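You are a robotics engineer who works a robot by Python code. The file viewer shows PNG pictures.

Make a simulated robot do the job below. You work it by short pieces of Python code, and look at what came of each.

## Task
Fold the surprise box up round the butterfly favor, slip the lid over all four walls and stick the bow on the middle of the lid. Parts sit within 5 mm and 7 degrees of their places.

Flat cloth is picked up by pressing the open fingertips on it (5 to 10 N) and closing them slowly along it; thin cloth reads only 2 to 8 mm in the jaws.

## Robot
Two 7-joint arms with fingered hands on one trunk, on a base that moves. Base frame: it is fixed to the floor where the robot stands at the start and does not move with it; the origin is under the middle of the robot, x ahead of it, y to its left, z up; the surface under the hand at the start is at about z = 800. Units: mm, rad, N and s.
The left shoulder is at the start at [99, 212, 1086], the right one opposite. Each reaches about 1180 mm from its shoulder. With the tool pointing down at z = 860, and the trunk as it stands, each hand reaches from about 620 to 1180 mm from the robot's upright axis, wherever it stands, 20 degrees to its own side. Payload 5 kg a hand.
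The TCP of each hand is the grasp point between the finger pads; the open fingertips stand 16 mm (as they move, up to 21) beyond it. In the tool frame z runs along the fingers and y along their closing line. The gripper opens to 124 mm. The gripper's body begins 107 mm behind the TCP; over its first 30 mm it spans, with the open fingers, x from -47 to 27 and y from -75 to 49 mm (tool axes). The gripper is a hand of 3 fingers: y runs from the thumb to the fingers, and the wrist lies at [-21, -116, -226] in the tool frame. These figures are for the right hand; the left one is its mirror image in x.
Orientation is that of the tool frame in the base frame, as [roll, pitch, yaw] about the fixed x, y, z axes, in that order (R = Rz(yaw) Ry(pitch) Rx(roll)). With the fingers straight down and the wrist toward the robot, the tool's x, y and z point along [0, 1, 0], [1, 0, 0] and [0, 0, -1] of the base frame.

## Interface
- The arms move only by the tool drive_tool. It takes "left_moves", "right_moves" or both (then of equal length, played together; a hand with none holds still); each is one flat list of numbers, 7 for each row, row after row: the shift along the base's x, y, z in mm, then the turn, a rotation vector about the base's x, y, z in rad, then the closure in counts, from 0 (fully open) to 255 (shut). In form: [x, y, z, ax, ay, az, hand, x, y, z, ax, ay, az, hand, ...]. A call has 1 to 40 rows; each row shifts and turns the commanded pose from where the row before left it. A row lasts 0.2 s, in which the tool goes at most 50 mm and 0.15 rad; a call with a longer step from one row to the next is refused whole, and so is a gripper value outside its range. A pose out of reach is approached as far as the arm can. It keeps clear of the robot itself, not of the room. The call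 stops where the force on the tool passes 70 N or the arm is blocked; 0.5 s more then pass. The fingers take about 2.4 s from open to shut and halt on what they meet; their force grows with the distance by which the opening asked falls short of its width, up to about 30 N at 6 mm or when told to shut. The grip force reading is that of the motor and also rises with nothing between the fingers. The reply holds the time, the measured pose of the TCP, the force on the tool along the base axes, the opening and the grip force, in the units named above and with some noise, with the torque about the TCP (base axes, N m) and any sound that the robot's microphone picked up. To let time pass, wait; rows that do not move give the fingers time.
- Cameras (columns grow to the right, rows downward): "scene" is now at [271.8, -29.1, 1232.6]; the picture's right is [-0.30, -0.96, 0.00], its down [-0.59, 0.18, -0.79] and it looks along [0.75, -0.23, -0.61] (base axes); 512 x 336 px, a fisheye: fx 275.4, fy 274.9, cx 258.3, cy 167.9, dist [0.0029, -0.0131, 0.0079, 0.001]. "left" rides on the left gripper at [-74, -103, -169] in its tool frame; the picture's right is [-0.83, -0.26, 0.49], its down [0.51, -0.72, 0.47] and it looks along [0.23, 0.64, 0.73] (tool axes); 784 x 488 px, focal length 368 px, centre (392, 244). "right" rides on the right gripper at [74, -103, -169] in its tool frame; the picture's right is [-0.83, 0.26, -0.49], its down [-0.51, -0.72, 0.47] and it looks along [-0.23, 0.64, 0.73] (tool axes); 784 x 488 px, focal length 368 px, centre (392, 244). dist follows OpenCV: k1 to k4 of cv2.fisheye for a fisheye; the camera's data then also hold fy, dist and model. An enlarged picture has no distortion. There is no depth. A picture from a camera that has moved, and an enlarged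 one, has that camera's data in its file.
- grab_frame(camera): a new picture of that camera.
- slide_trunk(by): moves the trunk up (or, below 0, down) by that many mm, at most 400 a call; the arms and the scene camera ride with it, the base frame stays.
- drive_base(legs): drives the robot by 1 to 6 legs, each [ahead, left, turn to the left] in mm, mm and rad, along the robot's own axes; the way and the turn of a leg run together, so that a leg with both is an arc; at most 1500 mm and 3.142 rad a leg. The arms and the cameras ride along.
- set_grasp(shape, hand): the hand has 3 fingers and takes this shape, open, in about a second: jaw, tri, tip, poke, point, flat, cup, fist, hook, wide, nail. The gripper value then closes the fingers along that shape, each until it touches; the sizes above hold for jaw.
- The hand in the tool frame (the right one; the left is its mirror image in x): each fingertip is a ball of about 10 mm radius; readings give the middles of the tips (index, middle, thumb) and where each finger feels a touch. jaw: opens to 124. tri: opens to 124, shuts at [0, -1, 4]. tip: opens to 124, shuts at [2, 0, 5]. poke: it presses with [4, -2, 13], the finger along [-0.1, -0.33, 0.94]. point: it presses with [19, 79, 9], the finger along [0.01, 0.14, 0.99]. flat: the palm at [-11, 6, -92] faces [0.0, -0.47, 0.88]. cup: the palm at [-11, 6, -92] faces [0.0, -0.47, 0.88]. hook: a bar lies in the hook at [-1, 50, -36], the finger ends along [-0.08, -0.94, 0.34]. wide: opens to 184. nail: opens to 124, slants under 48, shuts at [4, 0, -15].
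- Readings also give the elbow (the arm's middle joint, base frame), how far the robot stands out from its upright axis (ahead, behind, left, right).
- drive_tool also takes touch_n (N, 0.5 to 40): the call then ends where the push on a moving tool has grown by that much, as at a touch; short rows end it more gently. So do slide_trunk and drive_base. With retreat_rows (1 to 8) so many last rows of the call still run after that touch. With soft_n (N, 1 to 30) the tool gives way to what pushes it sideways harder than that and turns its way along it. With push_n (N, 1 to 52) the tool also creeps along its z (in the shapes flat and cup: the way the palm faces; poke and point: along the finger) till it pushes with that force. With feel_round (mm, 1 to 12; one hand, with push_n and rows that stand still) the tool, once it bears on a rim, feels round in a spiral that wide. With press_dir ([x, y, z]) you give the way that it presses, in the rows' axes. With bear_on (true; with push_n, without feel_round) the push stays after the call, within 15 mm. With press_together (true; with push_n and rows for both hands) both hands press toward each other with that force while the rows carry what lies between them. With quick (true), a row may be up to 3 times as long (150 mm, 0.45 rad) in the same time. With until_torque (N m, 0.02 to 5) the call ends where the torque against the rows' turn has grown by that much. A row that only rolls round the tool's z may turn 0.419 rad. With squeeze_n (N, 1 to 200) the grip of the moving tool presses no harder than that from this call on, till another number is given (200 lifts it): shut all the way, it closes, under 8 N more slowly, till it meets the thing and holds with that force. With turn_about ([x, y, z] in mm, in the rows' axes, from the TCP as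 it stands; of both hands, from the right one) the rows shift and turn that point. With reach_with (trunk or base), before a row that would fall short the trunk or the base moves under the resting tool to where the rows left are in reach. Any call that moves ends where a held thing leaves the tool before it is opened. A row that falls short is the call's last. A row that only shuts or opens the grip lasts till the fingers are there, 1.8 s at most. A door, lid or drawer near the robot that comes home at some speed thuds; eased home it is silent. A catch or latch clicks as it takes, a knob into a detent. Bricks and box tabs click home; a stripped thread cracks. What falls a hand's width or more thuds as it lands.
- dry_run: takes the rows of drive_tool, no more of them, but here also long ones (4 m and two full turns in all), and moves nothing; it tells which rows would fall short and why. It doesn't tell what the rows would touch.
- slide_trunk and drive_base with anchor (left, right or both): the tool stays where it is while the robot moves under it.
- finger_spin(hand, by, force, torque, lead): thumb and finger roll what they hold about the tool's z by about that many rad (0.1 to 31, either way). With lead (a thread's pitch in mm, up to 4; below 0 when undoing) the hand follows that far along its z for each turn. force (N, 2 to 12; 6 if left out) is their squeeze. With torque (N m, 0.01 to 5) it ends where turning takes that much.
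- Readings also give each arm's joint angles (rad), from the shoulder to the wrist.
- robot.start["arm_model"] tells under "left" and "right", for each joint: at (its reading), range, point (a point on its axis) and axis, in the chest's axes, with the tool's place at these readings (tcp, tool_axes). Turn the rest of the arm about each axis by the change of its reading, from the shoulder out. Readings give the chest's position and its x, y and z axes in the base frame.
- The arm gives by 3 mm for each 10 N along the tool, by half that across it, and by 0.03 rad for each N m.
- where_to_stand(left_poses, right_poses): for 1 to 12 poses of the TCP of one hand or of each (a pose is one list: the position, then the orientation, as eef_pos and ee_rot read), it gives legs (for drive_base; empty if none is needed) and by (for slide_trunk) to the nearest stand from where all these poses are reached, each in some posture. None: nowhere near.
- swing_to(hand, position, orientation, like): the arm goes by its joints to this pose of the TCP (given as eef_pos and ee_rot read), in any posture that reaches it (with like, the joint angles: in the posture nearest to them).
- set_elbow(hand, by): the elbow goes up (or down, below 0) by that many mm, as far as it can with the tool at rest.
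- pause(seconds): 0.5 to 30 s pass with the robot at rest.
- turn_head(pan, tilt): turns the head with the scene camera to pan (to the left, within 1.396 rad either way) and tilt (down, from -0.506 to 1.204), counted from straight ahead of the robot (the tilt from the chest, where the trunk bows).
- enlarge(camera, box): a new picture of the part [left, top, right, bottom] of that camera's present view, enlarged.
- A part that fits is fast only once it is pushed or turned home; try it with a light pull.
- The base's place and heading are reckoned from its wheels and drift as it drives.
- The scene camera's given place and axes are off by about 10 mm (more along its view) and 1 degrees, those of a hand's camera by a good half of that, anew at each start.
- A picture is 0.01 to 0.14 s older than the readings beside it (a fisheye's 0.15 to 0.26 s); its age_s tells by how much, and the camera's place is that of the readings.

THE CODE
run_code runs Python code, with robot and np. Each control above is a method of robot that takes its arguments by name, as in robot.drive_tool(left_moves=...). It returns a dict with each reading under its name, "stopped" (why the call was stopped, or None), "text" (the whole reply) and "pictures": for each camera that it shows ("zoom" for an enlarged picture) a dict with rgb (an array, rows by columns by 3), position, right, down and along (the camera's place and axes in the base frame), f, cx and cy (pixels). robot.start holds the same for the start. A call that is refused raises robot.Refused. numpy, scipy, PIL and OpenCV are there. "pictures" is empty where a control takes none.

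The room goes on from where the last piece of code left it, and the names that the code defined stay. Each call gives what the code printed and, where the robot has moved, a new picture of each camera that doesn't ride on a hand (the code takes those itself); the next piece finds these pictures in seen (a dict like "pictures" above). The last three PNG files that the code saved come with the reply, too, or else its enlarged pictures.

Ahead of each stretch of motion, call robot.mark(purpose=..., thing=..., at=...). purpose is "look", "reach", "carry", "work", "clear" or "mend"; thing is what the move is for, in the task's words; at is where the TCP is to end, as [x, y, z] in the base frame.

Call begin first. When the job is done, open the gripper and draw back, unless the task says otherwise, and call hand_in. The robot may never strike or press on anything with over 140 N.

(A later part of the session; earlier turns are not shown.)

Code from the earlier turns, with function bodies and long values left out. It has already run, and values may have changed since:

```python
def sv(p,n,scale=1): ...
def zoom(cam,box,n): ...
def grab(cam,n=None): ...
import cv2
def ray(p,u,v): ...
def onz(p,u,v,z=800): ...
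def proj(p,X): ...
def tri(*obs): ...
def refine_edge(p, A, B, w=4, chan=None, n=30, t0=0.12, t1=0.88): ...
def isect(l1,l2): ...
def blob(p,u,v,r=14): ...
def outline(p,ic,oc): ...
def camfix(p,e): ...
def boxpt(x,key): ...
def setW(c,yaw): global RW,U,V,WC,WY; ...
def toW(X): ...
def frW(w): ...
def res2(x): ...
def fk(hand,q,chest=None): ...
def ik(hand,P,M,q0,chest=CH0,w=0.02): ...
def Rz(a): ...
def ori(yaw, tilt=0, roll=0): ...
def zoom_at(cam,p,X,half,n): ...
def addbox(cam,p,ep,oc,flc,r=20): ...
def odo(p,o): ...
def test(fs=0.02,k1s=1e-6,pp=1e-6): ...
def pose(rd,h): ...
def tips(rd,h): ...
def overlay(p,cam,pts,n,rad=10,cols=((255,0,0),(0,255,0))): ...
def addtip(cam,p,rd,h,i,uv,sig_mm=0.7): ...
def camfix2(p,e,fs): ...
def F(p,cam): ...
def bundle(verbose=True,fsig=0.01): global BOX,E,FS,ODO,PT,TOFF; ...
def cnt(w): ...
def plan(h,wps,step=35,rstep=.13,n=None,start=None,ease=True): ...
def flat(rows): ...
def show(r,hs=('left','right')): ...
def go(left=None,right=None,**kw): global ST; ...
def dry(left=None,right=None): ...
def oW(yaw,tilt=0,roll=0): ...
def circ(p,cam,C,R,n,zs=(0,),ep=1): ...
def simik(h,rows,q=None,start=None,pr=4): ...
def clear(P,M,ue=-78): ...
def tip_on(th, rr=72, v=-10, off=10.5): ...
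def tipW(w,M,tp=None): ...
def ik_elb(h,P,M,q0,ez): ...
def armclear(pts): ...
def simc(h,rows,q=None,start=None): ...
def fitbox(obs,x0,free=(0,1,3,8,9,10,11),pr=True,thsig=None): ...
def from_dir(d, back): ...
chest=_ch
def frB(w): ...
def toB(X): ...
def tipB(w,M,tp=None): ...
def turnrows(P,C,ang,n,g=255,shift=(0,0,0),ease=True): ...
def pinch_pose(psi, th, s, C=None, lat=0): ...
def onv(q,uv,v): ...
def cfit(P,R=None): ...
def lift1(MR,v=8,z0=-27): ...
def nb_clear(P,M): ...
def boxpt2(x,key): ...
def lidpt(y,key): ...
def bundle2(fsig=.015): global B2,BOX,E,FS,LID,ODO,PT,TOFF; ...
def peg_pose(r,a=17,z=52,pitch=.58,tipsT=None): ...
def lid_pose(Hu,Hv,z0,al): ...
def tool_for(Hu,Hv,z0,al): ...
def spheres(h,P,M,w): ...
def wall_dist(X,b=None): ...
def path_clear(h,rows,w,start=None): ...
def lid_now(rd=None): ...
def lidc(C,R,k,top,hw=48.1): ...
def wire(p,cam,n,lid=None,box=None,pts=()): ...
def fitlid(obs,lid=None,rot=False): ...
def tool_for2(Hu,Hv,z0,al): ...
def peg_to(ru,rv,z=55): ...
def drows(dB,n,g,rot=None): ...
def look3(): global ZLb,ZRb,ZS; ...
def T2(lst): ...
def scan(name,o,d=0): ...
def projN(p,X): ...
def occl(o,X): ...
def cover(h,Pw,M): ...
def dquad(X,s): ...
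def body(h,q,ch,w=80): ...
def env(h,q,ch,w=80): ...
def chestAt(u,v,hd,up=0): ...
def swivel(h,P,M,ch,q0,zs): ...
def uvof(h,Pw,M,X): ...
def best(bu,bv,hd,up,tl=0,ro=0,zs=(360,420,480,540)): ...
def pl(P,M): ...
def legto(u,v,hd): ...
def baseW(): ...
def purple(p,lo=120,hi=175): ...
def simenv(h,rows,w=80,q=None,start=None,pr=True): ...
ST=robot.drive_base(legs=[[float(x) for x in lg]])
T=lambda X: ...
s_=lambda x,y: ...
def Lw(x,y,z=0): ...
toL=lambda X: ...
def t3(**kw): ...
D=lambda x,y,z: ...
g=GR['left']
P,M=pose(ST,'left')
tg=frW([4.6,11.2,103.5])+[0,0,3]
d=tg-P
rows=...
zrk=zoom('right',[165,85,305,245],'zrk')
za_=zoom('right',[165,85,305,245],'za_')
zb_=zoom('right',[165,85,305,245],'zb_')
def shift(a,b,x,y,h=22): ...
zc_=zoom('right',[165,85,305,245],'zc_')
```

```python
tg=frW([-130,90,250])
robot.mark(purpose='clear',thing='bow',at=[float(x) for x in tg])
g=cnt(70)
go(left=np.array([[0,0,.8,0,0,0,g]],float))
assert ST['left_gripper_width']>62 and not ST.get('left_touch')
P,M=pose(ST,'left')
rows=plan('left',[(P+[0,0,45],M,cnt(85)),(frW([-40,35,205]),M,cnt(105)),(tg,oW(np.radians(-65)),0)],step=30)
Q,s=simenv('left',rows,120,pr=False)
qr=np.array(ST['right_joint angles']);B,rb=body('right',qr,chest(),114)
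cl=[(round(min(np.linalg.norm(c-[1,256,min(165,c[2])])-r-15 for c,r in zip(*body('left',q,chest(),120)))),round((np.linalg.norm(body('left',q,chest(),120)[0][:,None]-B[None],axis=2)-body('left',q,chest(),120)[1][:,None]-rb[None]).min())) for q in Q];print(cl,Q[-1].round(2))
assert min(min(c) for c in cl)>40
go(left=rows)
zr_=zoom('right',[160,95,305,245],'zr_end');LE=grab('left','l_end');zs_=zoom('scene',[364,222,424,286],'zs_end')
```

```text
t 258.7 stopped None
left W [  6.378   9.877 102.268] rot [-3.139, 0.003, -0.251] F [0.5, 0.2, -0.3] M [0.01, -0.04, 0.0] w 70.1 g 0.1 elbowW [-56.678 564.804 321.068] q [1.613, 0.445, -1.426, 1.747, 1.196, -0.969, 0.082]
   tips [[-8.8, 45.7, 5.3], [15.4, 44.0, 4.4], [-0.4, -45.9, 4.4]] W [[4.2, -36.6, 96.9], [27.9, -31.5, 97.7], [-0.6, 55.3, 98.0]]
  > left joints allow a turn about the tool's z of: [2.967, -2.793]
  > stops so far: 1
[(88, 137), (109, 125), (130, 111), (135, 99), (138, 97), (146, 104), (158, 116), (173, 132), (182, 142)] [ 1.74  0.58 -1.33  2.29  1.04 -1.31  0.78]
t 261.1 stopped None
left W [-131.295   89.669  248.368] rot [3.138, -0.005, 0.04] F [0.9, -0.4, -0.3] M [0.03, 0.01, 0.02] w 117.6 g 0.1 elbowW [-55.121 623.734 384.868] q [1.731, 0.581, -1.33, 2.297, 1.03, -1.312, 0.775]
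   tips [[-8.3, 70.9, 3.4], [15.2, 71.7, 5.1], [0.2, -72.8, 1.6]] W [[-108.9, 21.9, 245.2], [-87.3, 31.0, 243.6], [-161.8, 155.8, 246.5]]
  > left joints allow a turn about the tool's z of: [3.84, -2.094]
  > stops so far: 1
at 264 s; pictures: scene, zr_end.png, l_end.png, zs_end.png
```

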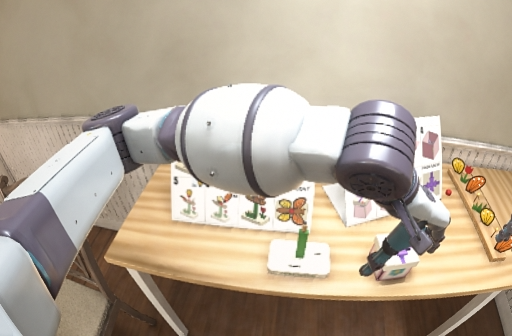

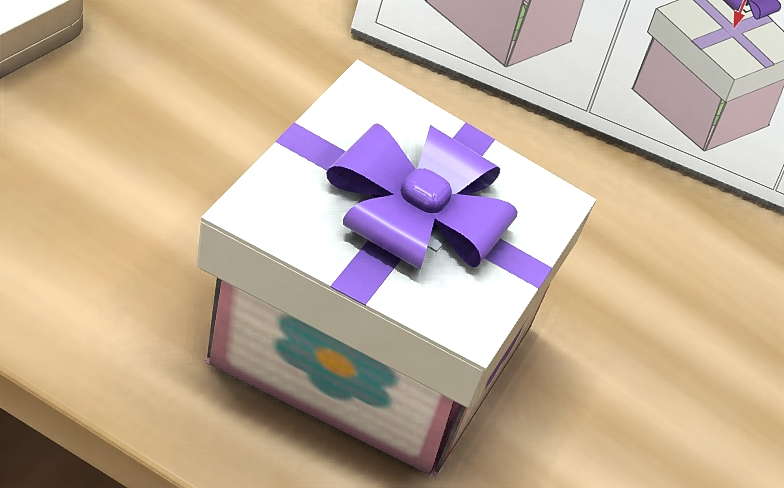

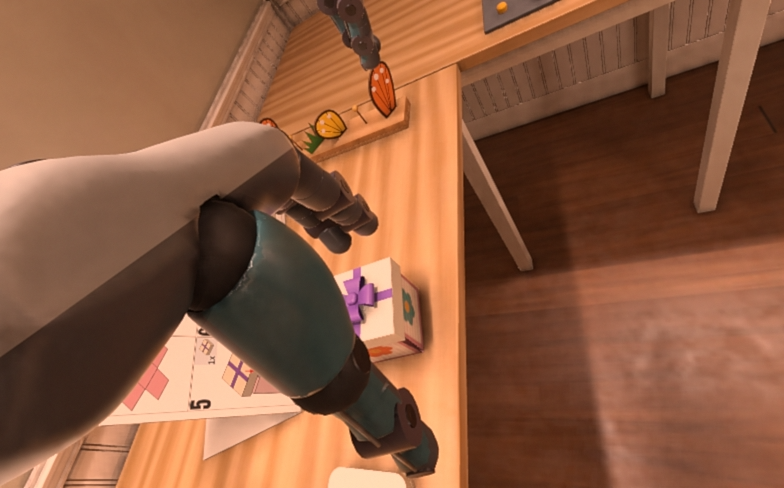

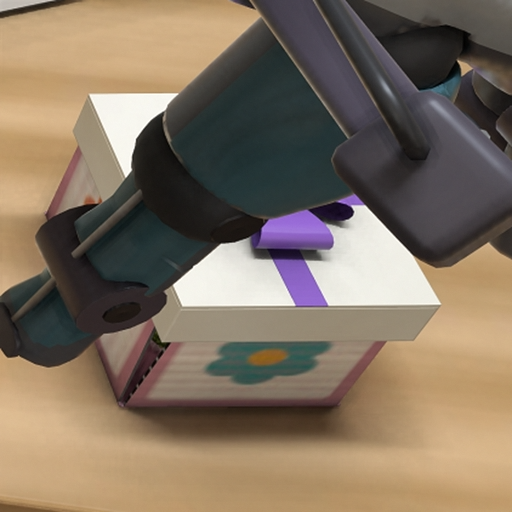

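```python
zl_=zoom('left',[325,245,445,370],'zl_end')
fr=F(zr_,'right')
C4=np.array([toW(onz(fr,*q,WC[2]+85)) for q in[(358,60),(596,201),(485,368),(201,217)]]);c=C4.mean(0)
d=C4[0]-C4[3]+C4[1]-C4[2];yl=np.degrees(np.arctan2(d[1],d[0]));print('lid',c.round(1),round(yl,1),np.linalg.norm(C4-np.roll(C4,1,0),axis=1).round(1))
R_=Rz(np.radians(yl));L_=lambda q,z:(R_.T@(toW(onz(fr,*q,WC[2]+z))-c)).round(1)
print('knot',L_((426,184),85+14),'pad corner',L_((437,251),86))
a,b=L_((343,222),85+6),L_((421,268),85+6);print('near loop end',a,b,np.degrees(np.arctan2(a[0]-b[0],a[1]-b[1])).round(1))
print('box feet',L_((206,361),0),L_((435,474),0))
```

```text
lid [11.5 12.4 85. ] 10.3 [97.2 97.  96.5 96.7]
knot [-1.1 -0.4 14. ] pad corner [-14.2 -13.8   1. ]
near loop end [-27.2  14.    6. ] [-28.4 -14.1   6. ] 2.4
box feet [-43.8  44.4 -85. ] [-43.  -45.7 -85. ]
at 266 s; pictures: zl_end.png
```

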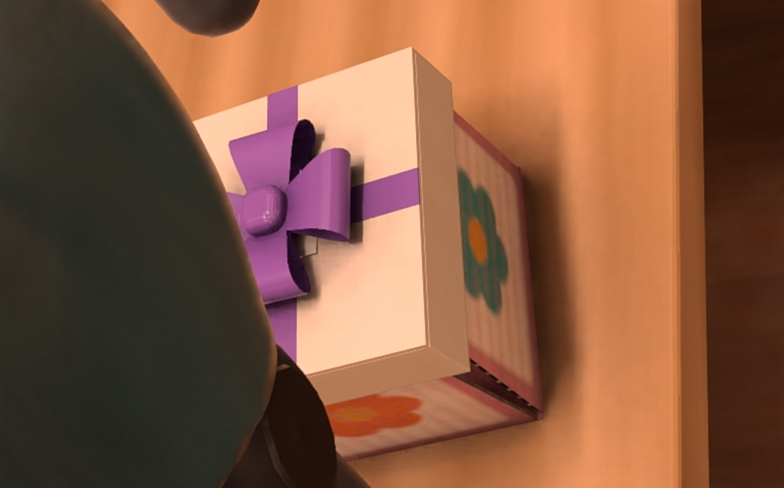

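Request:
hand_in()

```text
Handed in.
```

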